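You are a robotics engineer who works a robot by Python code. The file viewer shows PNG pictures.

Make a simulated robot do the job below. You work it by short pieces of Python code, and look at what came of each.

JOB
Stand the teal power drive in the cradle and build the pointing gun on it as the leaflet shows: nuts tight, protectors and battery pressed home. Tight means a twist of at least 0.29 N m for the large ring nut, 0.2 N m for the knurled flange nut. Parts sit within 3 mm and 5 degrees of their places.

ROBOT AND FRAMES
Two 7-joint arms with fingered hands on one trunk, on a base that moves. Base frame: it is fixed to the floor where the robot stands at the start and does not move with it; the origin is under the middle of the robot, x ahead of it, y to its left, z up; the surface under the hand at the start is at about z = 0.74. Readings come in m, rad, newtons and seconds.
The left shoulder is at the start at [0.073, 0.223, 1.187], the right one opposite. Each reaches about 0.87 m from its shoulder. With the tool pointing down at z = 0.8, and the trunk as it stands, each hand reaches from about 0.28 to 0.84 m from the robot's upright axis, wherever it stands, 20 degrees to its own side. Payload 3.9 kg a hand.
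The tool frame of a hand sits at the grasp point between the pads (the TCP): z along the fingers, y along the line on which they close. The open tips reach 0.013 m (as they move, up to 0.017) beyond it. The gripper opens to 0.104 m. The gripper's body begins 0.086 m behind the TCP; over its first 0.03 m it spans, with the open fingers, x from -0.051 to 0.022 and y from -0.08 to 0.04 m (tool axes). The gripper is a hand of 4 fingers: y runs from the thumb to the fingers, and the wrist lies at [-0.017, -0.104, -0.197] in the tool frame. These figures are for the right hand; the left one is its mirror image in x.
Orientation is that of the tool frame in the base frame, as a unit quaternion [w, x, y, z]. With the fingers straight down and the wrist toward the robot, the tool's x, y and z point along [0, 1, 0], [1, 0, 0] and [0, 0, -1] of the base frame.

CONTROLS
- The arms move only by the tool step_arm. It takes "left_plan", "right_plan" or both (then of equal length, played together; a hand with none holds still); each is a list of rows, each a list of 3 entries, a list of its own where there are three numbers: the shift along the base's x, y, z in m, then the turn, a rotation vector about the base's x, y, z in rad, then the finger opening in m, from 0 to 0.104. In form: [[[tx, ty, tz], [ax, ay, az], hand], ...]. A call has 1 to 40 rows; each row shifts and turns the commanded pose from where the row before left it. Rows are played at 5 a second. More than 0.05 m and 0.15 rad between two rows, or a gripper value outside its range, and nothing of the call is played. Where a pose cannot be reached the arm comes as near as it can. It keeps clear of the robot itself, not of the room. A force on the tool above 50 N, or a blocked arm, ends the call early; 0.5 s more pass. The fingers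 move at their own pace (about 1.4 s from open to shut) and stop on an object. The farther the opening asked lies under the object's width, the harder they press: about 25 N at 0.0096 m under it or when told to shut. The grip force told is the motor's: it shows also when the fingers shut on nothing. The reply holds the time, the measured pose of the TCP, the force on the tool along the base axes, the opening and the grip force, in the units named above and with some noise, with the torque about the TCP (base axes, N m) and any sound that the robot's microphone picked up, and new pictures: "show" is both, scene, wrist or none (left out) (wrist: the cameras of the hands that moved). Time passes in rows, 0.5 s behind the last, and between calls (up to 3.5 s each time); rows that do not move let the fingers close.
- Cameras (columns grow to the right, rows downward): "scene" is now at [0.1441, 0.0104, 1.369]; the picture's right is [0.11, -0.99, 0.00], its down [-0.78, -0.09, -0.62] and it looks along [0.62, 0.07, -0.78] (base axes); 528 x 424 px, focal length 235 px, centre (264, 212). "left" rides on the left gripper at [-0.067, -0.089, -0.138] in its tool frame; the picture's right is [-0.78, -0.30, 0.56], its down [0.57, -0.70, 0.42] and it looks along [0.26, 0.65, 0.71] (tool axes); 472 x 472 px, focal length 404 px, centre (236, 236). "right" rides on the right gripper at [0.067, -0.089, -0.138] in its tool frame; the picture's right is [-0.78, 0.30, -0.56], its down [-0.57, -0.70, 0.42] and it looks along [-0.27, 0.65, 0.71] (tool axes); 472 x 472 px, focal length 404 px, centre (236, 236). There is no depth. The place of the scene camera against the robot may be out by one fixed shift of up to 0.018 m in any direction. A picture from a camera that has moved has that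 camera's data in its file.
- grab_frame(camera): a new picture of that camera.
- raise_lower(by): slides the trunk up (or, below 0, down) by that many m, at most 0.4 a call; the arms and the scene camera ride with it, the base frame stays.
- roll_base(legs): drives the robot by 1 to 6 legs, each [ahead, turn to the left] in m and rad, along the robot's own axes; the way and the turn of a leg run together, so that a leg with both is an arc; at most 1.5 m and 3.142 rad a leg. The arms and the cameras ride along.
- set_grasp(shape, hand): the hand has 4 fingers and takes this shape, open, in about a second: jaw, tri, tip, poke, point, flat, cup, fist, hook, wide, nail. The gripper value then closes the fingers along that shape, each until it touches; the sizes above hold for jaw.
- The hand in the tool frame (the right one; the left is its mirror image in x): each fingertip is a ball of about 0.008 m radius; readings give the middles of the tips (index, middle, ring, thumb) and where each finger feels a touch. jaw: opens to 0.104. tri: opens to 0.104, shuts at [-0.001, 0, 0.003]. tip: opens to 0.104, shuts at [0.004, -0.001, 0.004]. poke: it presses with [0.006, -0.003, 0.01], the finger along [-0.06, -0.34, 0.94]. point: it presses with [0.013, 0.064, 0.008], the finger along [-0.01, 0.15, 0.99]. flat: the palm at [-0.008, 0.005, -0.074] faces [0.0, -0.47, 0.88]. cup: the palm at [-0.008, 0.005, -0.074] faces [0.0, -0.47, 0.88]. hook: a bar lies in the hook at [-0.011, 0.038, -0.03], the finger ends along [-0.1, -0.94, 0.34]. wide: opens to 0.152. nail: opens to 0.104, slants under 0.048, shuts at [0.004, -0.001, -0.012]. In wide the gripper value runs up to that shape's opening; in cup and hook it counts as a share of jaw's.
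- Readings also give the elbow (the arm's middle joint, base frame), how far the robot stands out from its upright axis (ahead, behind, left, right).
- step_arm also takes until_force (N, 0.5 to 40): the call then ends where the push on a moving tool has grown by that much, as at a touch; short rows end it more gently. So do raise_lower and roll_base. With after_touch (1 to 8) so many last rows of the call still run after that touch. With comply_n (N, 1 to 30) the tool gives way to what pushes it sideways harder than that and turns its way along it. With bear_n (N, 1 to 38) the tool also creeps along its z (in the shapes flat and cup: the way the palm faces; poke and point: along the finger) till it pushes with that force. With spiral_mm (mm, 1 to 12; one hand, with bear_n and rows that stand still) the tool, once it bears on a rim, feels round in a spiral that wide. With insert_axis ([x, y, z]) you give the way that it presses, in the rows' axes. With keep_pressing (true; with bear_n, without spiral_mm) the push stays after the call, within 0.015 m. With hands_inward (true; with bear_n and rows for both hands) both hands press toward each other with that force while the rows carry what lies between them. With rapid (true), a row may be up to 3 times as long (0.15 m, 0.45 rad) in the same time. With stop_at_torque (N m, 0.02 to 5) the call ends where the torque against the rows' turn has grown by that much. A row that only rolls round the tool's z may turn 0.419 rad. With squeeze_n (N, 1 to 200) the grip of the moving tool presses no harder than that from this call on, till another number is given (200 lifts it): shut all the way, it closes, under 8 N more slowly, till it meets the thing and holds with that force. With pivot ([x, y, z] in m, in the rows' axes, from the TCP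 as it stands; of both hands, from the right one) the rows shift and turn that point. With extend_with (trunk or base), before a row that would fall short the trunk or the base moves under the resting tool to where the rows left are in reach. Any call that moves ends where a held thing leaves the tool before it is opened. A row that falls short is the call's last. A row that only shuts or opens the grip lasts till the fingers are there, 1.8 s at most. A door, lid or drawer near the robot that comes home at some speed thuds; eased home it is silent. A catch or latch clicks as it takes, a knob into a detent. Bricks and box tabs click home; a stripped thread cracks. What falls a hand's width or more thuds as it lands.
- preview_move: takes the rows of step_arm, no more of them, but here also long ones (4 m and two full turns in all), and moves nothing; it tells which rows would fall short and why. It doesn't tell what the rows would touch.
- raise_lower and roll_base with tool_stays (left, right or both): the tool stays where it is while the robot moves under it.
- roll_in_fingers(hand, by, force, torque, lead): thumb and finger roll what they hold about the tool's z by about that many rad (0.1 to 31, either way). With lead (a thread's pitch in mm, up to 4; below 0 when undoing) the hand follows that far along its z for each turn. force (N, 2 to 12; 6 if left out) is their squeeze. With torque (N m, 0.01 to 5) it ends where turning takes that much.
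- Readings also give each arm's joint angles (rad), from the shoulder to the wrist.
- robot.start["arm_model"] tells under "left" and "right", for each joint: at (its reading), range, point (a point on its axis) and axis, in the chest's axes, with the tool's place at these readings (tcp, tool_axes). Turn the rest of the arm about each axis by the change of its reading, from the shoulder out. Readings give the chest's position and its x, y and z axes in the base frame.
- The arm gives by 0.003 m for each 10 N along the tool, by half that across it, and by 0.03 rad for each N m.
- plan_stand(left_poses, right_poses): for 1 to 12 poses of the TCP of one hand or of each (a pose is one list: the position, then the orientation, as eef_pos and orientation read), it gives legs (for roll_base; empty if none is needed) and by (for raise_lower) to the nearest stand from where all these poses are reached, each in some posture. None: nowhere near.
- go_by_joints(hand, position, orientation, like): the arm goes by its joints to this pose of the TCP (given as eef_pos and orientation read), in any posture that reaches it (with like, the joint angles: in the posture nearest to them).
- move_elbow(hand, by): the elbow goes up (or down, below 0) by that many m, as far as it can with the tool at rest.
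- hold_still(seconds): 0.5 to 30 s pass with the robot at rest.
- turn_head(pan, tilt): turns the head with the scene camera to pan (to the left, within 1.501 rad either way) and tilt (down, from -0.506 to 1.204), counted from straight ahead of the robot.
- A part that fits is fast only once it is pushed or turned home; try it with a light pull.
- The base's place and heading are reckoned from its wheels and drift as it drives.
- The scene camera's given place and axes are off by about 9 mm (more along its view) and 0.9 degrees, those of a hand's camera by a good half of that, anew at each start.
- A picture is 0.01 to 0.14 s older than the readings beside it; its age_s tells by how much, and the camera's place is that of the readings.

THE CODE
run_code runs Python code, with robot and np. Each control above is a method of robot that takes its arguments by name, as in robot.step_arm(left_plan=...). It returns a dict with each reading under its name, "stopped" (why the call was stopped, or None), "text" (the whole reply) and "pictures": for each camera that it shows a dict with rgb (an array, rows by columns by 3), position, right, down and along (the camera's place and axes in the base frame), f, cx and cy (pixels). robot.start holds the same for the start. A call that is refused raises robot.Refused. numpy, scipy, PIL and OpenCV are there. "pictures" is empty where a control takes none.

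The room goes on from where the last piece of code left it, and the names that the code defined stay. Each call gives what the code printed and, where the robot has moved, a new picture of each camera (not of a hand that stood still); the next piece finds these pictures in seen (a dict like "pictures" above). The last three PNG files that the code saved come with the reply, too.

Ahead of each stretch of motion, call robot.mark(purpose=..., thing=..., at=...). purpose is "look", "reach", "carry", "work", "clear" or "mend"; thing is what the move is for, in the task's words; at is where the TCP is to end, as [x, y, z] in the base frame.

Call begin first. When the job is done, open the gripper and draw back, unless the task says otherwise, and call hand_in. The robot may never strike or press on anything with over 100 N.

Request:
begin()

```text
The code runs in /workdir/runs/start0.
clock: 0.0
left_eef_pos: [0.4346, 0.2471, 0.996]
left_orientation: [-0.001, 0.707, 0.707, 0.0]
left_contact_force: [-0.3, 0.8, -0.4]
left_wrist_torque: [-0.01, 0.03, -0.01]
left_opening: 0.1039
left_gripper_force: 0.0
left_shape: jaw
left_fingertips: [[-0.0117, 0.0588, 0.0029], [0.0112, 0.0601, 0.0043], [0.035, 0.0603, -0.0006], [-0.0001, -0.0608, 0.0016]]
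left_joint angles: [0.145, -0.028, -0.033, 2.508, -0.07, -2.002, 0.021]
left_elbow: [0.1417, 0.2128, 0.9035]
right_eef_pos: [0.5016, -0.1986, 1.0432]
right_orientation: [0.0, 0.707, 0.707, 0.0]
right_contact_force: [0.8, -0.6, 0.2]
right_wrist_torque: [0.0, -0.03, 0.01]
right_opening: 0.1038
right_gripper_force: 0.1
right_shape: jaw
right_fingertips: [[0.0119, 0.0584, 0.0028], [-0.0104, 0.0601, 0.0039], [-0.035, 0.0598, -0.0002], [-0.0002, -0.0604, 0.0006]]
right_joint angles: [0.419, 0.497, -0.211, 2.365, 0.4, -1.984, 0.621]
right_elbow: [0.2186, -0.3439, 0.9675]
trunk travel left (down, up): [-0.64, 0.3]
robot x, y, heading: [-0.0027, -0.0016, -0.0]
stands out: [0.579, 0.235, 0.299, 0.416]
chest position: [0.0001, 0.0006, 1.1859]
chest axes: [[1.0, 0.0, -0.0001], [0.0, 1.0, 0.0], [0.0001, 0.0, 1.0]]
head pan, tilt: [0.11, 0.902]
at 0 s; pictures: scene, right, left
```

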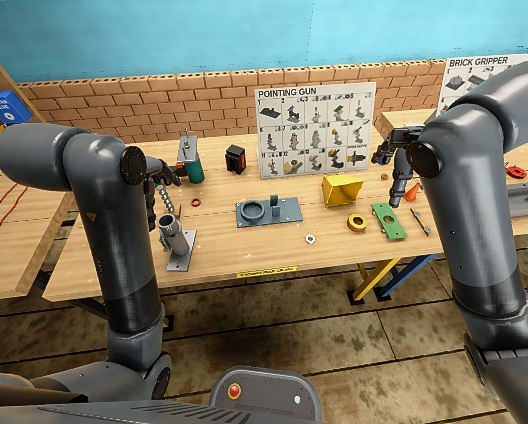

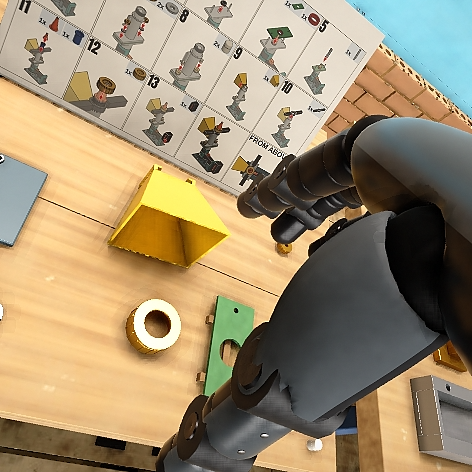

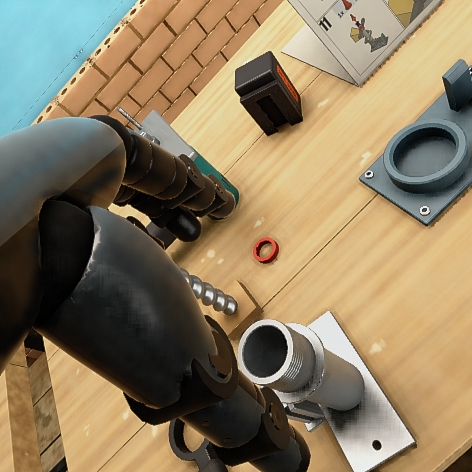

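```python
import numpy as np, cv2, os, json
from PIL import Image
print(robot.start.keys())
P=robot.start['pictures']
for k,v in P.items():
    print(k,{a:(b if a!='rgb' else b.shape) for a,b in v.items()})
def crop(pic,box,s,name):
    im=Image.fromarray(pic['rgb'] if isinstance(pic,dict) else pic).crop(box)
    im=im.resize((int(im.width*s),int(im.height*s)),Image.LANCZOS); im.save(name)
crop(P['scene'],(240,70,400,190),7,'a.png')
crop(P['right'],(0,0,400,220),3.5,'b.png')
crop(P['scene'],(130,110,460,290),4,'c.png')
print(json.dumps(robot.start['arm_model'],default=str))
print(os.getcwd(),os.listdir('.'))
```

```text
dict_keys(['stopped', 'text', 'clock', 'left_eef_pos', 'left_orientation', 'left_contact_force', 'left_wrist_torque', 'left_opening', 'left_gripper_force', 'left_shape', 'left_fingertips', 'left_joint angles', 'left_elbow', 'right_eef_pos', 'right_orientation', 'right_contact_force', 'right_wrist_torque', 'right_opening', 'right_gripper_force', 'right_shape', 'right_fingertips', 'right_joint angles', 'right_elbow', 'trunk travel left (down, up)', 'robot x, y, heading', 'stands out', 'chest position', 'chest axes', 'head pan, tilt', 'pictures', 'arm_model'])
scene {'position': array([0.1441, 0.0104, 1.369 ]), 'right': array([ 0.1102, -0.9939,  0.    ]), 'down': array([-0.7797, -0.0864, -0.6202]), 'along': array([ 0.6164,  0.0683, -0.7845]), 'f': 234.7, 'cx': 264.0, 'cy': 212.0, 'age_s': 0.022, 'rgb': (424, 528, 3)}
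right {'position': array([ 0.4125, -0.1309,  1.1803]), 'right': array([ 0.296 , -0.7753,  0.5579]), 'down': array([-0.7016, -0.5728, -0.424 ]), 'along': array([ 0.6483, -0.2658, -0.7135]), 'f': 404.4, 'cx': 236.0, 'cy': 236.0, 'age_s': 0.037, 'rgb': (472, 472, 3)}
left {'position': array([0.3466, 0.1811, 1.1328]), 'right': array([-0.2967, -0.776 , -0.5566]), 'down': array([-0.7004,  0.573 , -0.4256]), 'along': array([ 0.6491,  0.2637, -0.7134]), 'f': 404.4, 'cx': 236.0, 'cy': 236.0, 'age_s': 0.044, 'rgb': (472, 472, 3)}
{"left": {"at": [0.14469, -0.0281, -0.03229, 2.50874, -0.06981, -2.00154, 0.02147], "range": [[-1.15192, 2.96706], [-0.40143, 2.56563], [-2.56563, 2.56563], [0.03491, 2.51327], [-2.86234, 2.86234], [-2.00713, 2.00713], [-3.00197, 3.00197]], "point": [[0.0698, 0.1536, 0.0001], [0.0728, 0.223, 0.0003], [0.0846, 0.2203, -0.0856], [0.1417, 0.2118, -0.2819], [0.2195, 0.2074, -0.2], [0.3304, 0.2644, 0.0048], [0.3635, 0.2644, -0.0391]], "axis": [[0.0, -0.9553, -0.2955], [0.9895, -0.0426, 0.1378], [-0.1366, 0.0311, 0.9901], [-0.0784, -0.9967, 0.0205], [-0.4739, 0.0192, -0.8804], [-0.0171, -0.9998, -0.0126], [-0.6021, 0.0002, 0.7984]], "slides": [false, false, false, false, false, false, false], "tcp": [0.4349, 0.2476, -0.1917], "tool_axes": [[0.0, 1.0, -0.0003], [1.0, 0.0, 0.0003], [0.0003, -0.0003, -1.0]]}, "right": {"at": [0.41888, 0.49672, -0.21049, 2.36544, 0.39951, -1.98374, 0.62204], "range": [[-1.15192, 2.96706], [-0.40143, 2.56563], [-2.56563, 2.56563], [0.03491, 2.51327], [-2.86234, 2.86234], [-2.00713, 2.00713], [-3.00197, 3.00197]], "point": [[0.0698, -0.1535, 0.0001], [0.0782, -0.2225, 0.0018], [0.1128, -0.2617, -0.0675], [0.2207, -0.3441, -0.2205], [0.2868, -0.2888, -0.1474], [0.3972, -0.2151, 0.0523], [0.4303, -0.2151, 0.0084]], "axis": [[0.0, -0.9553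, 0.2955], [-0.9135, -0.1202, -0.3887], [0.399, -0.4516, -0.7981], [0.1131, -0.8395, 0.5315], [0.3528, 0.534, 0.7683], [0.4654, -0.8125, 0.351], [0.602, -0.0002, -0.7985]], "slides": [false, false, false, false, false, false, false], "tcp": [0.5017, -0.1983, -0.1442], "tool_axes": [[-0.0001, 1.0, -0.0003], [1.0, 0.0001, 0.0002], [0.0002, -0.0003, -1.0]]}}
/workdir/runs/start0 ['now.json', '.link', '.new', 'a.png', '.mark', 'c.png', '.shown', 'printed.txt', 'pics', 'b.png']
at 0 s; pictures: a.png, b.png, c.png
```

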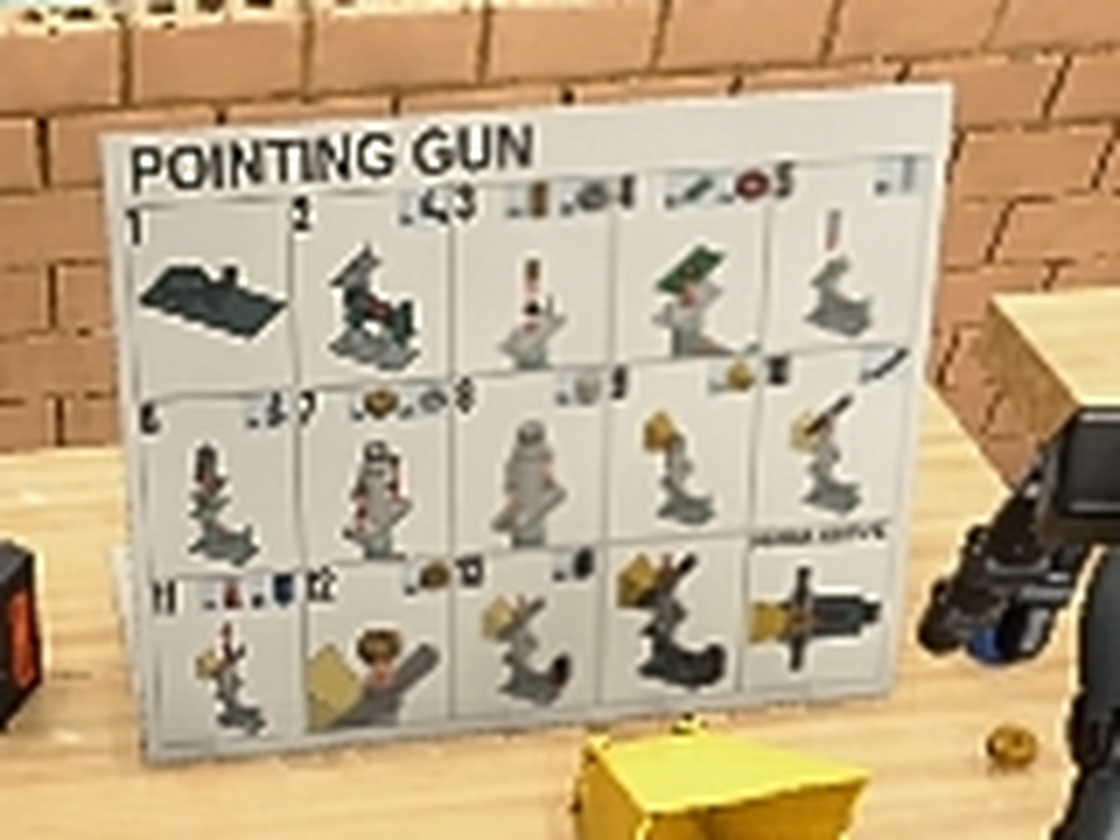

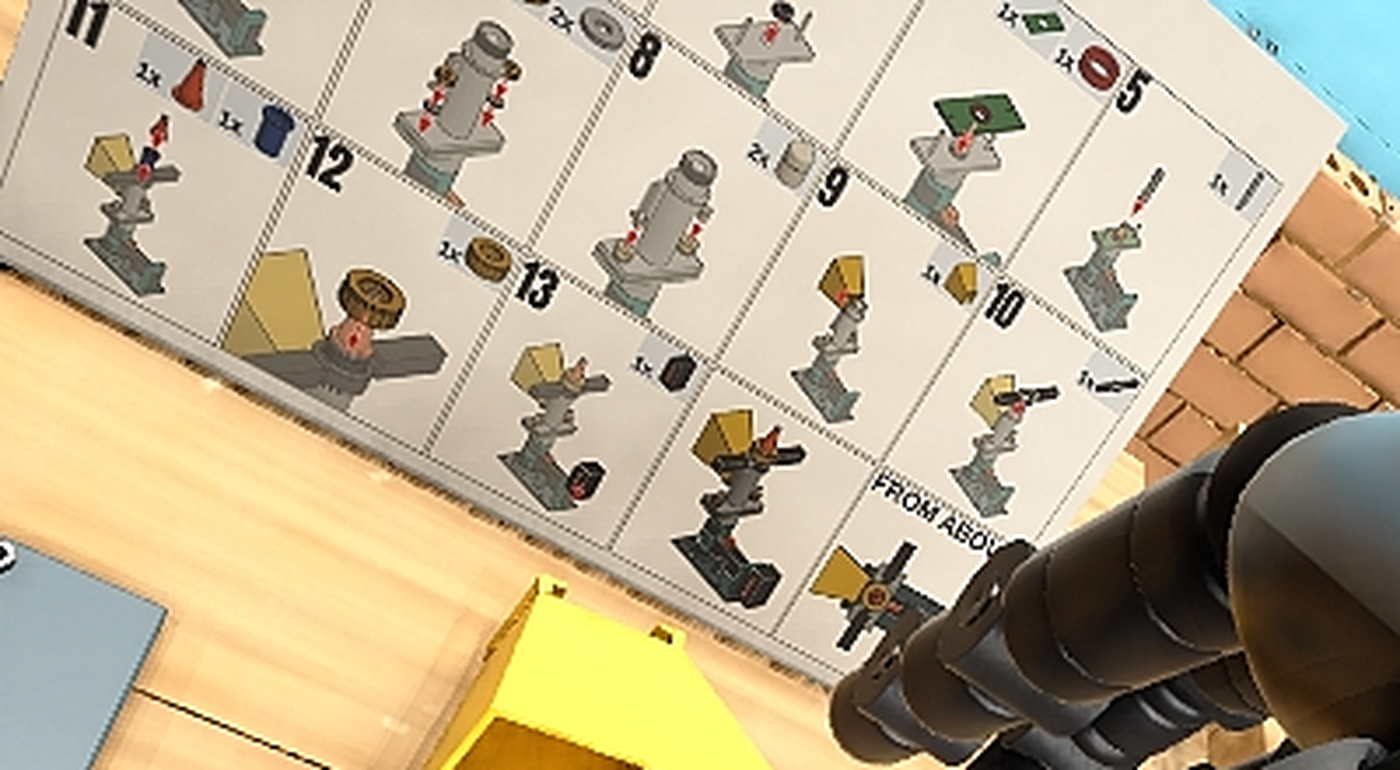

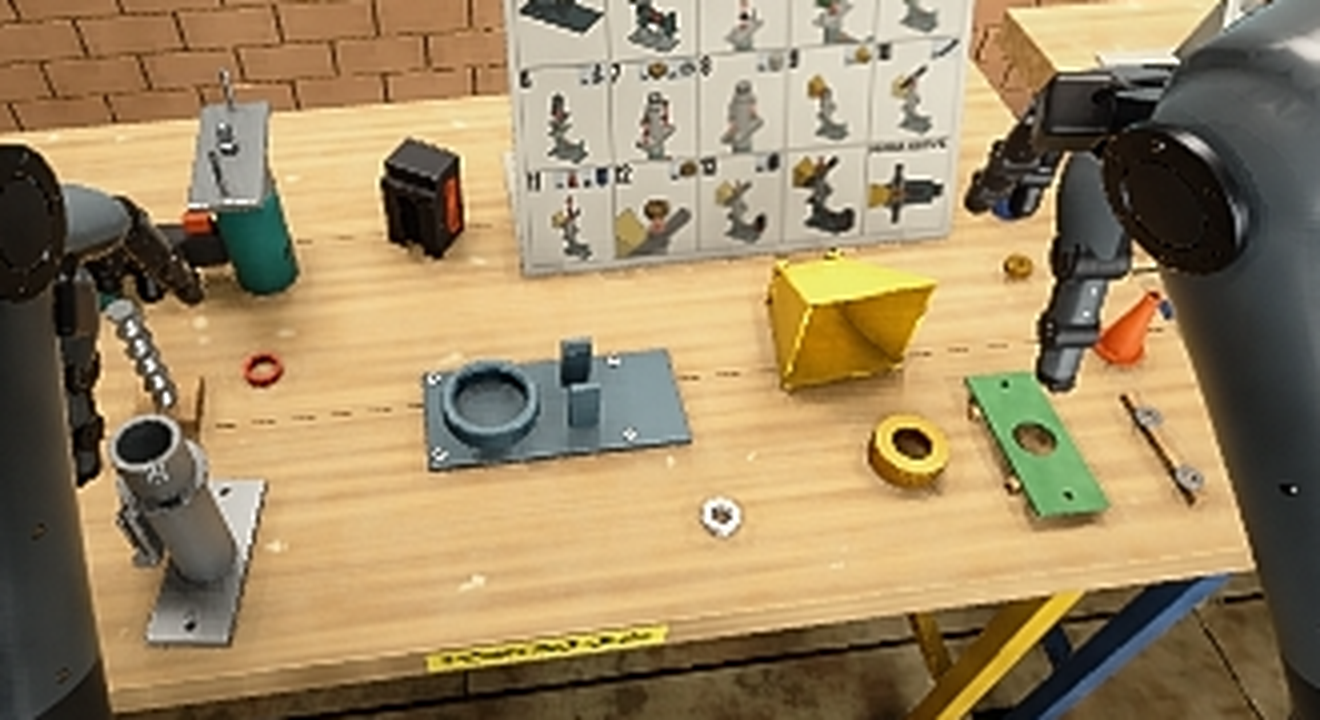

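```python
from scipy.spatial.transform import Rotation as Rot
def ray(p,u,v):
    d=np.array(p['along'])+np.array(p['right'])*(u-p['cx'])/p['f']+np.array(p['down'])*(v-p['cy'])/p['f']
    return np.array(p['position']),d/np.linalg.norm(d)
def bp(p,u,v,z=0.74):
    o,d=ray(p,u,v); return o+d*(z-o[2])/d[2]
def proj(p,X):
    X=np.atleast_2d(X)-np.array(p['position'])
    z=X@p['along']
    r=np.c_[p['cx']+p['f']*(X@p['right'])/z,p['cy']+p['f']*(X@p['down'])/z]
    return r[0] if len(r)==1 else r
def tri(*obs):
    A=np.zeros((3,3));b=np.zeros(3)
    for p,u,v in obs:
        o,d=ray(p,u,v);M=np.eye(3)-np.outer(d,d);A+=M;b+=M@o
    X=np.linalg.solve(A,b)
    return X,[np.round(proj(p,X)-[u,v],1) for p,u,v in obs]
r=robot.grab_frame(camera='scene')
print(r.keys()); print(r['text'])
def avg(cam,n=6):
    ps=[robot.grab_frame(camera=cam)['pictures'][cam] for i in range(n)]
    p=dict(ps[-1]); p['rgb']=np.clip(np.mean([q['rgb'].astype(float) for q in ps],0),0,255).astype(np.uint8)
    for k in ['position','right','down','along']: p[k]=np.mean([q[k] for q in ps],0)
    return p
S0=avg('scene');R0=avg('right');L0=avg('left')
print(robot.grab_frame(camera='scene')['text'])
crop(S0,(140,120,300,280),7,'a.png')
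crop(S0,(290,120,450,280),7,'b.png')
crop(L0,(0,0,472,472),2.5,'c.png')
for n,(u,v) in dict(ring=(253,211),leafBL=(261,179),leafBR=(366,169),flange=(310,239),drive=(196,180),batt=(236,172),green=(389,220),barrel=(180,251)).items(): print(n,bp(S0,u,v).round(3))
```

```text
dict_keys(['stopped', 'text', 'taken', 'pictures'])
taken
taken
ring [0.639 0.103 0.74 ]
leafBL [0.798 0.094 0.74 ]
leafBR [ 0.901 -0.316  0.74 ]
flange [ 0.547 -0.09   0.74 ]
drive [0.765 0.341 0.74 ]
batt [0.826 0.197 0.74 ]
green [ 0.65  -0.352  0.74 ]
barrel [0.461 0.301 0.74 ]
at 0 s; pictures: a.png, b.png, c.png
```

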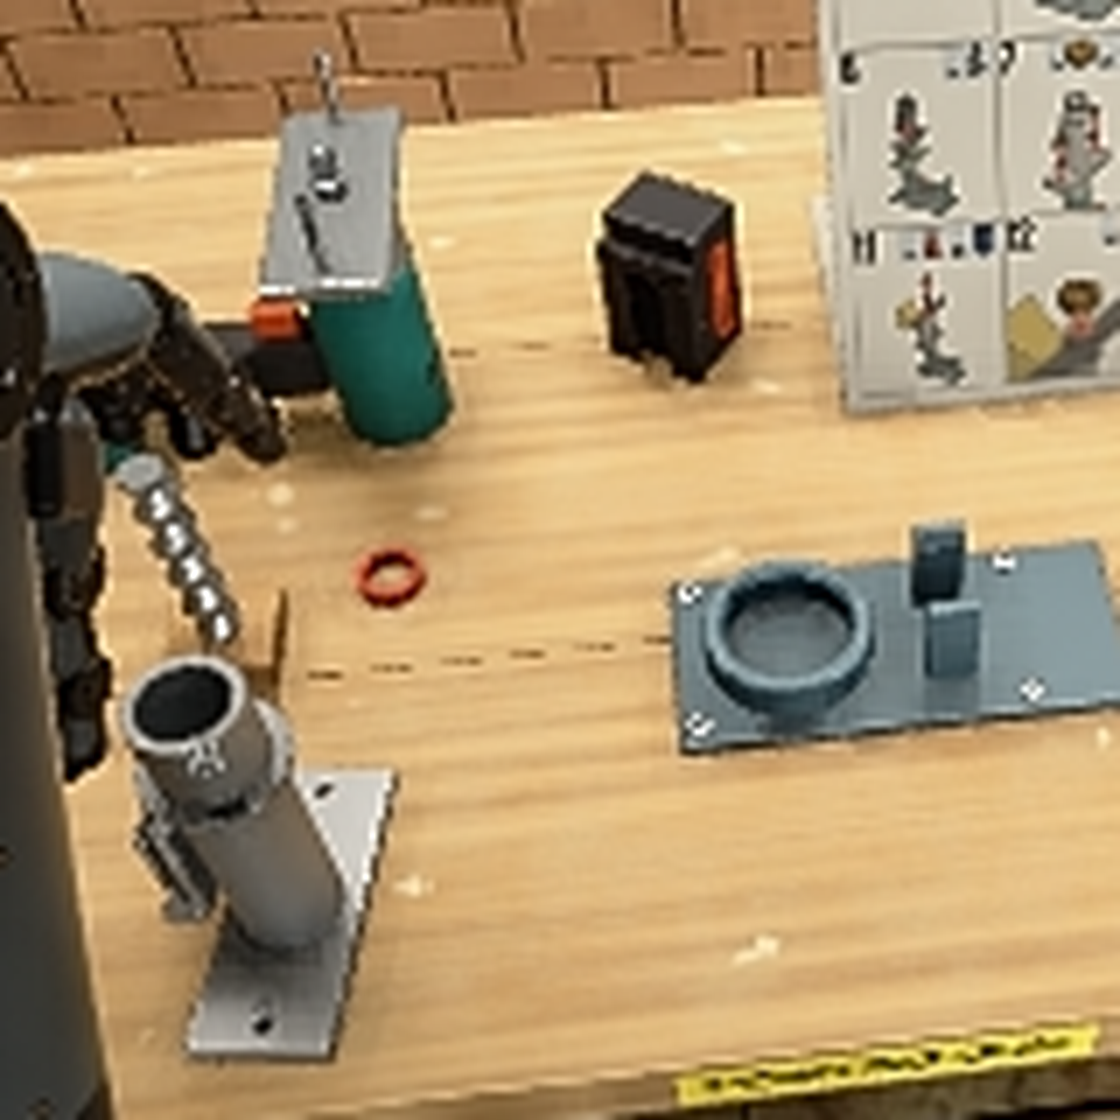

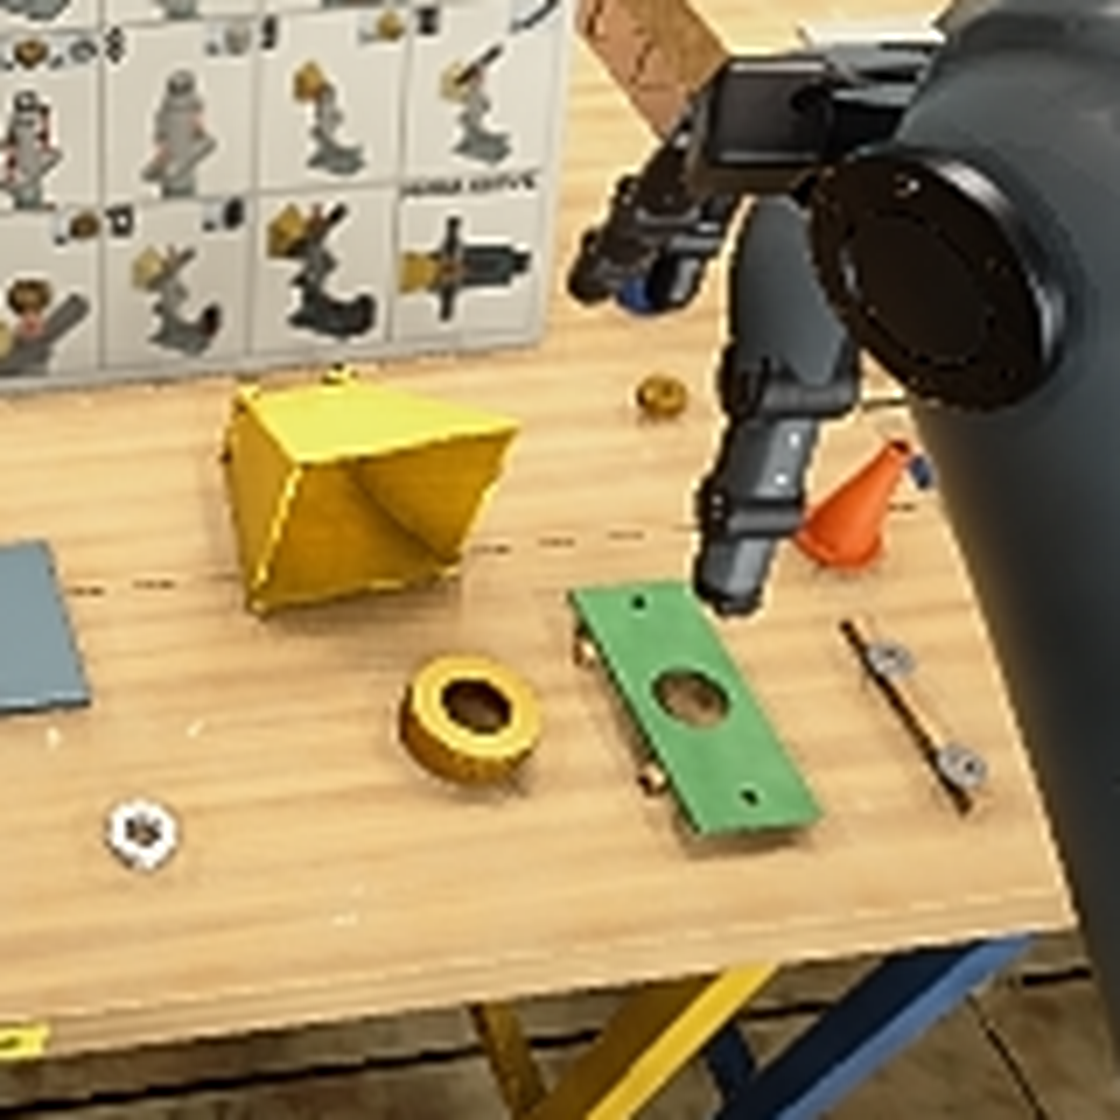

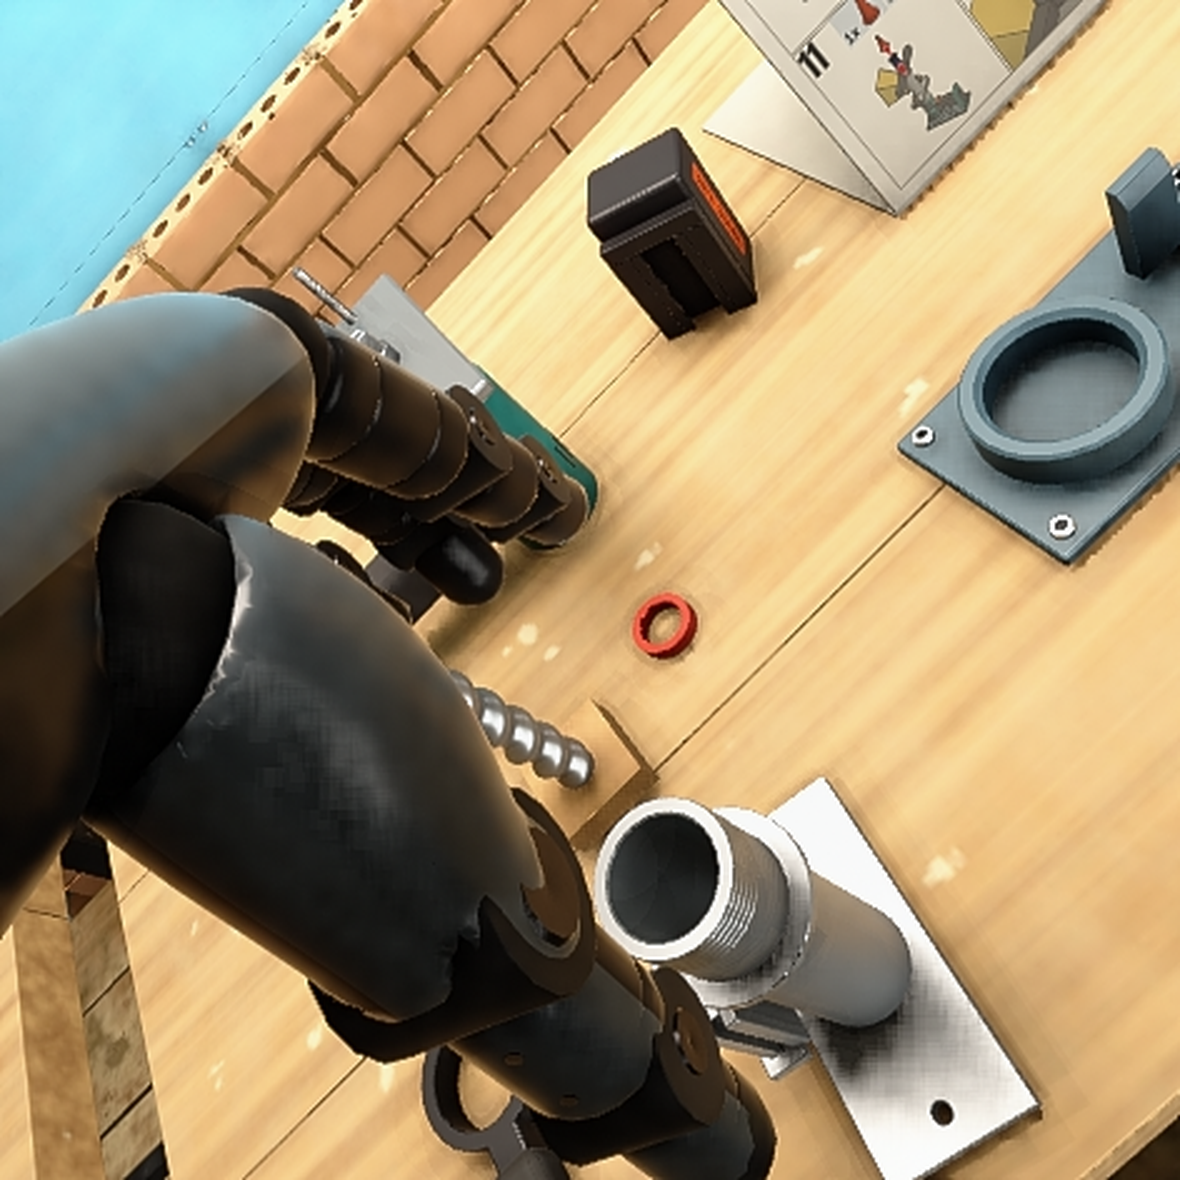

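```python
AM=robot.start['arm_model']
ST=dict(robot.start)
def rot(v): return Rot.from_rotvec(v).as_matrix()
def q2R(q): return Rot.from_quat([q[1],q[2],q[3],q[0]]).as_matrix()
def R2q(R):
    q=Rot.from_matrix(R).as_quat(); return [float(q[3]),float(q[0]),float(q[1]),float(q[2])]
def fk(h,q,chest=None,full=False):
    m=AM[h];R=np.eye(3);t=np.zeros(3);pts=[];axs=[]
    for i in range(7):
        a=np.array(m['axis'][i]);a=a/np.linalg.norm(a);p=np.array(m['point'][i])
        pts.append(R@p+t);axs.append(R@a)
        Ri=rot(a*(q[i]-m['at'][i]));t=R@(p-Ri@p)+t;R=R@Ri
    P=R@np.array(m['tcp'])+t; RT=R@np.array(m['tool_axes']).T
    c=np.array(ST['chest position']) if chest is None else np.array(chest[0]); C=np.array(ST['chest axes']).T if chest is None else chest[1]
    if full: return C@P+c,C@RT,np.array(pts)@C.T+c,np.array(axs)@C.T
    return C@P+c,C@RT
def ik(h,P,R,q0=None,chest=None,it=200,marg=0.02):
    q=np.array(ST[h+'_joint angles'] if q0 is None else q0,float);rg=np.array(AM[h]['range'])
    lo=rg[:,0]+marg;hi=rg[:,1]-marg
    for k in range(it):
        p,Rc,pts,axs=fk(h,q,chest,True)
        e=np.r_[P-p,0.3*Rot.from_matrix(R@Rc.T).as_rotvec()]
        if np.linalg.norm(e)<2e-4:break
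        J=np.r_[np.cross(axs,p-pts).T,0.3*axs.T]
        act=np.ones(7)
        for _ in range(3):
            Ja=J*act
            dq=Ja.T@np.linalg.solve(Ja@Ja.T+1e-4*np.eye(6),e)
            bad=((q<=lo+1e-6)&(dq<0))|((q>=hi-1e-6)&(dq>0))
            if not bad.any():break
            act[bad]=0
        dq*=min(1,0.2/ (np.abs(dq).max()+1e-9))
        q=np.clip(q+dq,lo,hi)
    return q,np.linalg.norm(e[:3]),np.linalg.norm(e[3:])/0.3
for h in ['left','right']: print(fk(h,ST[h+'_joint angles'],full=True))
crop(S0,(240,70,400,190),7,'a.png')
crop(R0,(0,0,472,472),2.5,'b.png')
```

```text
(array([0.43503187, 0.24799878, 0.99401634]), array([[ 9.98186197e-04,  9.99999327e-01, -6.71128563e-04],
       [ 9.99999491e-01, -9.98051264e-04,  3.35400326e-04],
       [ 3.34730309e-04, -6.71462983e-04, -9.99999814e-01]]), array([[0.06990001, 0.1542    , 1.18599302],
       [0.07290633, 0.22359972, 1.18619361],
       [0.08472333, 0.22090731, 1.10029571],
       [0.14186037, 0.21240118, 0.90400675],
       [0.219699  , 0.20791842, 0.98586554],
       [0.33073951, 0.26477814, 1.1906284 ],
       [0.36379686, 0.26477301, 1.14669627]]), array([[-2.95512066e-05, -9.55339007e-01, -2.95512066e-01],
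       [ 9.89511673e-01, -4.26924838e-02,  1.38000038e-01],
       [-1.36801162e-01,  3.10138367e-02,  9.90112920e-01],
       [-7.91836284e-02, -9.96653589e-01,  2.02873426e-02],
       [-4.74325080e-01,  1.98006820e-02, -8.80127071e-01],
       [-1.77345953e-02, -9.99759055e-01, -1.29350844e-02],
       [-6.01334029e-01,  2.93274078e-04,  7.98997691e-01]]))
(array([ 0.50174278, -0.19767672,  1.04141871]), array([[-1.31640480e-03,  9.99998824e-01, -8.23613152e-04],
       [ 9.99998228e-01,  1.31520474e-03, -1.38325566e-03],
       [-1.38215071e-03, -8.25402460e-04, -9.99998774e-01]]), array([[ 0.06990001, -0.1529    ,  1.18599302],
       [ 0.07830243, -0.2218997 ,  1.18769314],
       [ 0.1129029 , -0.26111996,  1.11840484],
       [ 0.22080254, -0.34355423,  0.96542305],
       [ 0.28693732, -0.28821044,  1.03845843],
       [ 0.39746454, -0.21439075,  1.23804381],
       [ 0.43051956, -0.2143981 ,  1.19410993]]), array([[ 2.95512066e-05, -9.55339007e-01,  2.95512066e-01],
       [-9.13481838e-01, -1.20231312e-01, -3.88709882e-01],
       [ 3.98984024e-01, -4.51809184e-01, -7.97922439e-01],
       [ 1.13474307e-01, -8.39199521e-01,  5.31853127e-01],
       [ 3.53186368e-01,  5.34450594e-01,  7.67868452e-01],
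       [ 4.66082696e-01, -8.12178844e-01,  3.50902337e-01],
       [ 6.01179949e-01, -3.33749797e-04, -7.99113614e-01]]))
at 0 s; pictures: a.png, b.png
```

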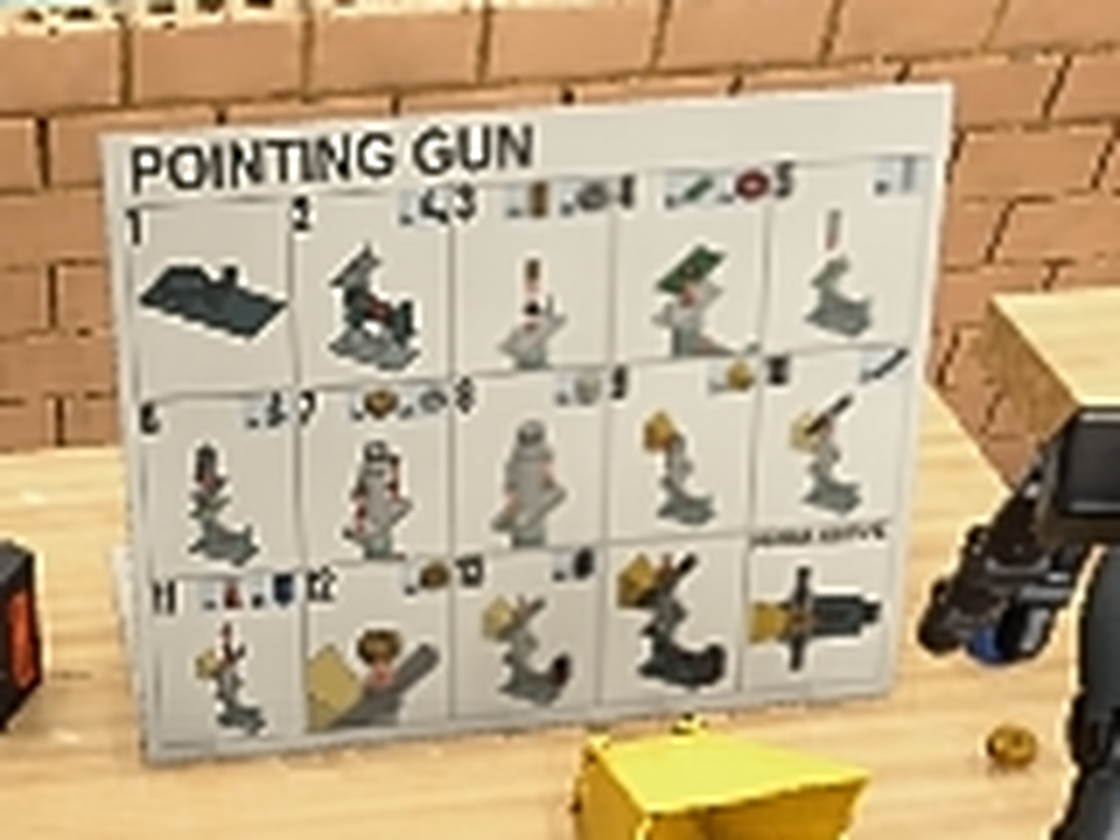

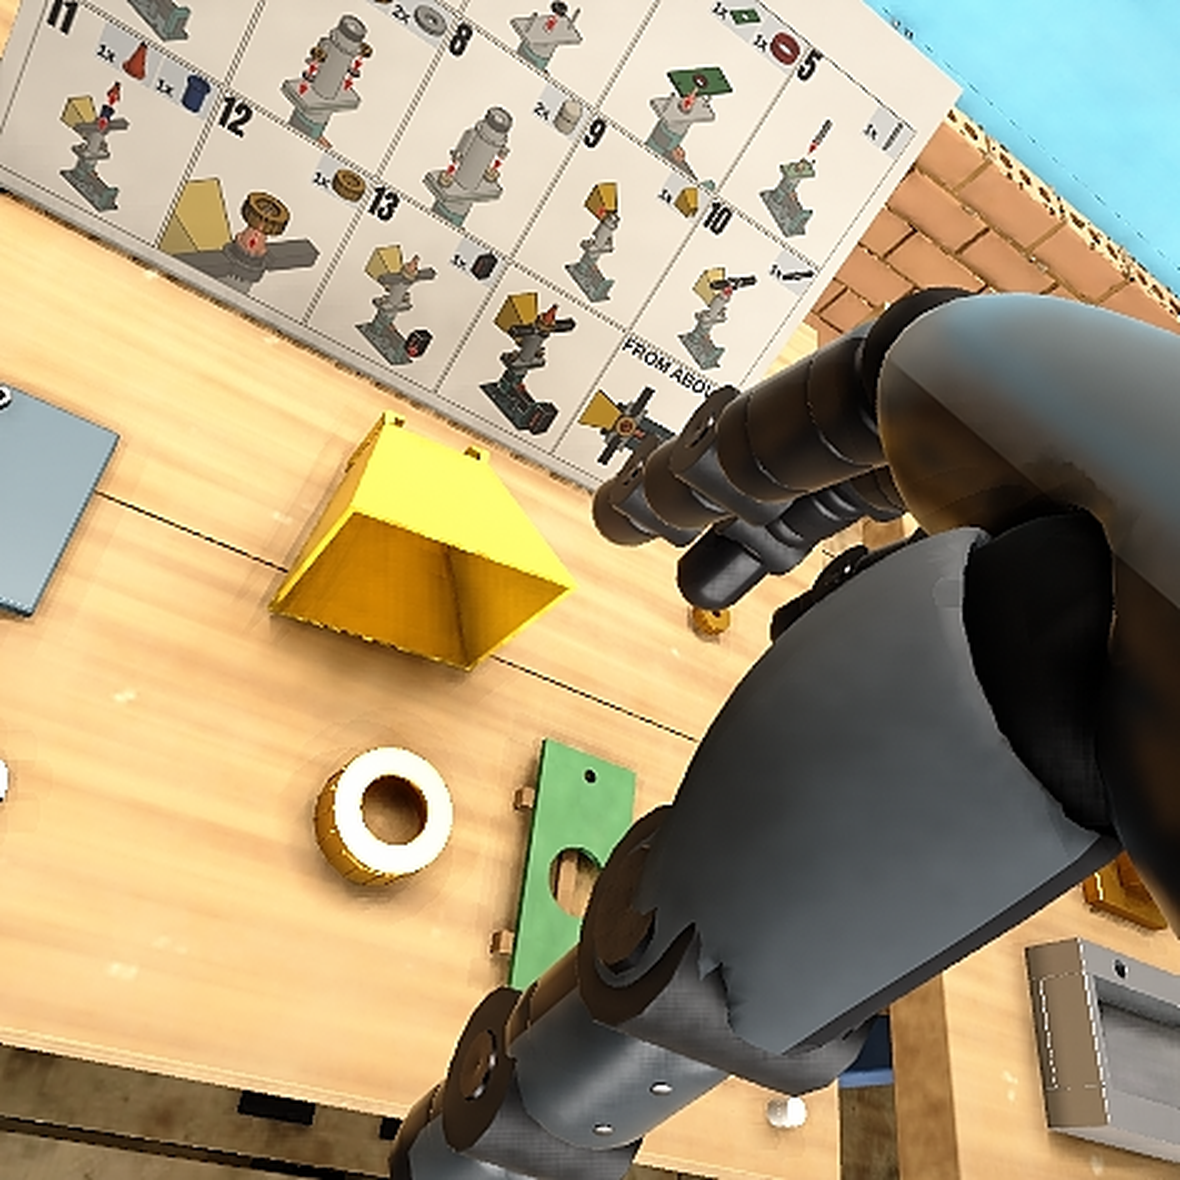

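```python
TR,e=tri((S0,376,82.1),(R0,384.8,38));print(TR,e)
BL,e=tri((S0,260.3,179.4),(L0,897/2.5,215/2.5));print(BL,e)
print('BR',bp(S0,240+890/7,70+695/7))
print('cradle corner',tri((S0,140+683/7,120+748/7),(L0,1070/2.5,560/2.5)))
print('cradle corner',tri((S0,140+670/7,120+585/7),(L0,898/2.5,445/2.5)))
print('cradle corner R',tri((S0,290+47/7,120+541/7),(R0,118/2.5,433/2.5)))
print('red ring',tri((S0,140+392/7,120+573/7),(L0,662/2.5,625/2.5)))
print('barrel top',tri((S0,140+184/7,120+703/7),(L0,663/2.5,880/2.5)))
print('barrel hole',tri((S0,140+264/7,120+1022/7),(L0,941/2.5,1112/2.5)))
print('ring nut top',tri((S0,290+476/7,120+708/7),(R0,393/2.5,811/2.5)))
print('green hole',tri((S0,290+638/7,120+602/7),(R0,590/2.5,776/2.5)))
print('hopper',tri((S0,290+518/7,120+428/7),(R0,574/2.5,587/2.5)),tri((S0,290+297/7,120+465/7),(R0,352/2.5,512/2.5)))
print('stud top',tri((S0,140+322/7,120+55/7),(L0,299/2.5,272/2.5)))
print('plate corner',tri((S0,140+403/7,120+108/7),(L0,385/2.5,273/2.5)))
print('batt top',tri((S0,140+648/7,120+172/7),(L0,590/2.5,178/2.5)))
```

```text
[ 1.05848553 -0.28846008  1.00312794] [array([ 0.5, -0.2]), array([-1. , -0.3])]
[0.7514163  0.09080516 0.77838827] [array([0.1, 0.8]), array([-1.7, -1.7])]
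BR [ 0.89962964 -0.31997271  0.74      ]
cradle corner (array([0.54210405, 0.13606014, 0.77708089]), [array([-0. ,  0.1]), array([-0.2, -0.4])])
cradle corner (array([0.62909884, 0.15757723, 0.78190985]), [array([-0. ,  0.3]), array([-0.5, -0.7])])
cradle corner R (array([ 0.70370469, -0.04349122,  0.75467373]), [array([0.1, 0.3]), array([ 0. , -0.9])])
red ring (array([0.60513657, 0.27887003, 0.80395499]), [array([0., 0.]), array([-0. ,  0.1])])
barrel top (array([0.44677774, 0.27301947, 0.92241213]), [array([ 1.4, -0.7]), array([-2.1,  5.7])])
barrel hole (array([0.405941  , 0.27951356, 0.76034422]), [array([ 1.1, -0.4]), array([-1.6,  3.5])])
ring nut top (array([ 0.60761069, -0.2362927 ,  0.77339208]), [array([0.5, 0.2]), array([-0.8, -1.1])])
green hole (array([ 0.67953763, -0.32048084,  0.77353202]), [array([0.4, 0.1]), array([-0.7, -0.6])])
hopper (array([ 0.71442079, -0.2471674 ,  0.84441237]), [array([0.4, 0.3]), array([-0.4, -1.2])]) (array([ 0.67464076, -0.14524468,  0.84741009]), [array([0.5, 0.8]), array([-0.2, -2.8])])
stud top (array([0.78984013, 0.32839693, 0.94232938]), [array([1.8, 1.3]), array([-5.9,  0.4])])
plate corner (array([0.80264841, 0.30326252, 0.90783252]), [array([1.3, 1.3]), array([-4.8, -0.4])])
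batt top (array([0.84063966, 0.19940134, 0.85225867]), [array([0.7, 1.3]), array([-3.6, -1.5])])
at 0 s; pictures: none, as the robot has not moved
```

```python
from matplotlib.path import Path
def campose_tool(p,pos,q):
    R=q2R(q); return R.T@(np.array(p['position'])-np.array(pos)), R.T@np.c_[p['right'],p['down'],p['along']]
CAMT={h:campose_tool(robot.start['pictures'][h],robot.start[h+'_eef_pos'],robot.start[h+'_orientation']) for h in ['left','right']}
print(CAMT)
def vcam(h,P,R):
    c,M=CAMT[h];M=R@M
    return dict(position=P+R@c,right=M[:,0],down=M[:,1],along=M[:,2],f=404.4,cx=236,cy=236)
freeR=Path([(0,0),(472,0),(472,135),(370,115),(340,135),(235,195),(270,250),(265,320),(235,350),(160,440),(160,472),(0,472)])
BLl=np.array([0.79,0.092,0.745]);BRl=np.array([0.893,-0.315,0.745]);TRl=np.array([1.05,-0.288,1.0])
ex=BRl-BLl;ey=TRl-BRl;nl=np.cross(ex,ey);nl/=np.linalg.norm(nl);print(nl)
A,B=np.meshgrid(np.linspace(0.03,0.97,25),np.linspace(0.03,0.87,15))
G=BLl+A.ravel()[:,None]*ex+B.ravel()[:,None]*ey
W=np.ones(len(G));W[(B.ravel()>0.59)&(A.ravel()>0.2)&(A.ravel()<0.8)]=6; W[(B.ravel()>0.31)&(B.ravel()<0.59)&(A.ravel()<0.6)]=2.5
W[(B.ravel()>0.59)&(A.ravel()<0.2)]=2
Rdown=np.array([[0,1,0],[1,0,0],[0,0,-1.]])
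rng=np.random.default_rng(0);res=[]
for i in range(30000):
    P=np.array([rng.uniform(0.6,0.85),rng.uniform(-0.35,0.1),rng.uniform(0.95,1.12)])
    rv=rng.normal(size=3)*0.5;R=rot(rv)@Rdown
    if (P-BLl)@nl<0.14: continue
    c=vcam('right',P,R);uv=proj(c,G);z=(G-c['position'])@c['along']
    vis=freeR.contains_points(uv)&(z>0)
    d=G-c['position'];dn=np.linalg.norm(d,axis=1)
    rs=404/z*np.sqrt(np.abs(d@nl)/dn)/1000
    res.append(((W*vis*np.minimum(rs,1.6)).sum()/W.sum()-0.05*np.linalg.norm(rv),P,rv,vis.mean()))
res.sort(key=lambda x:-x[0])
for s,P,rv,v in res[:10]:
    q,a,b=ik('right',P,rot(rv)@Rdown);print(round(s,3),P.round(3),rv.round(2),round(v,2),round(a,4),round(b,3),q.round(2))
```

```text
Traceback (most recent call last):
  File "code5", line 2, in <module>
    from matplotlib.path import Path
ModuleNotFoundError: No module named 'matplotlib'
at 0 s; pictures: none, as the robot has not moved
```

```python
def campose_tool(p,pos,q):
    R=q2R(q); return R.T@(np.array(p['position'])-np.array(pos)), R.T@np.c_[p['right'],p['down'],p['along']]
CAMT={h:campose_tool(robot.start['pictures'][h],robot.start[h+'_eef_pos'],robot.start[h+'_orientation']) for h in ['left','right']}
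print(CAMT)
def vcam(h,P,R):
    c,M=CAMT[h];M=R@M
    return dict(position=P+R@c,right=M[:,0],down=M[:,1],along=M[:,2],f=404.4,cx=236,cy=236)
FREE={'right':np.zeros((472,472),np.uint8)}
cv2.fillPoly(FREE['right'],[np.array([(0,0),(471,0),(471,135),(370,115),(340,135),(235,195),(270,250),(265,320),(235,350),(160,440),(160,471),(0,471)])],1)
FREE['left']=FREE['right'][:,::-1].copy()
def isfree(h,uv):
    uv=np.atleast_2d(uv);ok=(uv>=0).all(1)&(uv<471).all(1);i=np.clip(uv,0,471).astype(int)
    return ok&(FREE[h][i[:,1],i[:,0]]>0)
BLl=np.array([0.79,0.092,0.745]);BRl=np.array([0.893,-0.315,0.745]);TRl=np.array([1.05,-0.288,1.0])
ex=BRl-BLl;ey=TRl-BRl;nl=np.cross(ex,ey);nl/=np.linalg.norm(nl);print(nl)
A,B=np.meshgrid(np.linspace(0.03,0.97,25),np.linspace(0.03,0.87,15))
G=BLl+A.ravel()[:,None]*ex+B.ravel()[:,None]*ey
W=np.ones(len(G));W[(B.ravel()>0.59)&(A.ravel()>0.2)&(A.ravel()<0.8)]=6; W[(B.ravel()>0.31)&(B.ravel()<0.59)&(A.ravel()<0.6)]=2.5
W[(B.ravel()>0.59)&(A.ravel()<0.2)]=2
Rdown=np.array([[0,1,0],[1,0,0],[0,0,-1.]])
rng=np.random.default_rng(0);res=[]
for i in range(30000):
    P=np.array([rng.uniform(0.6,0.85),rng.uniform(-0.35,0.1),rng.uniform(0.95,1.12)])
    rv=rng.normal(size=3)*0.5;R=rot(rv)@Rdown
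    if (P-BLl)@nl<0.14: continue
    c=vcam('right',P,R);uv=proj(c,G);z=(G-c['position'])@c['along']
    vis=isfree('right',uv)&(z>0)
    d=G-c['position'];dn=np.linalg.norm(d,axis=1)
    rs=404/z*np.sqrt(np.abs(d@nl)/dn)/1000
    res.append(((W*vis*np.minimum(rs,1.6)).sum()/W.sum()-0.05*np.linalg.norm(rv),P,rv,vis.mean()))
res.sort(key=lambda x:-x[0])
for s,P,rv,v in res[:10]:
    q,a,b=ik('right',P,rot(rv)@Rdown);print(round(s,3),P.round(3),rv.round(2),round(v,2),round(a,4),round(b,3),q.round(2))
```

```text
{'left': (array([-0.06580653, -0.08819347, -0.13676861]), array([[-0.77678679,  0.57239675,  0.26269133],
       [-0.29591321, -0.69979675,  0.65010867],
       [ 0.55592095,  0.42740028,  0.71285345]])), 'right': (array([ 0.0677, -0.0891, -0.1371]), array([[-0.7753, -0.5728, -0.2658],
       [ 0.296 , -0.7016,  0.6483],
       [-0.5579,  0.424 ,  0.7135]]))}
[-0.82287715 -0.20824655  0.5286838 ]
1.021 [ 0.792 -0.082  0.957] [ 0.43  0.09 -0.46] 0.63 0.0 0.0 [ 1.09  0.17 -0.32  0.86  0.37 -1.25  1.03]
1.008 [ 0.785 -0.052  0.963] [ 0.47  0.06 -0.51] 0.65 0.0001 0.0 [ 1.06  0.13 -0.33  0.94  0.3  -1.27  1.17]
0.999 [ 0.761 -0.081  0.969] [ 0.45  0.15 -0.27] 0.63 0.0 0.0 [ 0.99  0.21 -0.26  1.07  0.48 -1.35  0.84]
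0.981 [ 0.759 -0.114  0.959] [ 0.58  0.05 -0.22] 0.66 0.0 0.0 [ 0.83  0.24 -0.14  1.23  0.52 -1.24  0.75]
0.959 [ 0.735 -0.146  0.981] [ 0.54  0.15 -0.19] 0.73 0.0 0.0 [ 0.85  0.29 -0.09  1.28  0.59 -1.44  0.68]
0.955 [ 0.822 -0.188  0.994] [ 0.61  0.51 -0.1 ] 0.66 0.0703 0.083 [ 1.41  0.5  -0.83  0.39  1.59 -1.33  0.39]
0.937 [ 0.791 -0.189  0.961] [ 0.74  0.15 -0.17] 0.67 0.0002 0.0 [ 1.06  0.34  0.04  0.75  0.83 -1.21  0.4 ]
0.93 [ 0.791 -0.108  1.03 ] [ 0.32  0.44 -0.41] 0.7 0.0301 0.031 [ 1.6   0.36 -1.25  0.41  1.58 -1.36  0.85]
0.928 [ 0.761 -0.055  1.014] [ 0.35  0.34 -0.33] 0.63 0.0001 0.0 [ 1.36  0.16 -0.32  0.6   0.61 -1.47  0.84]
0.927 [ 0.823 -0.078  1.001] [ 0.27  0.45 -0.6 ] 0.66 0.0655 0.051 [ 1.59  0.3  -1.38  0.43  1.58 -1.34  1.11]
at 0 s; pictures: none, as the robot has not moved
```

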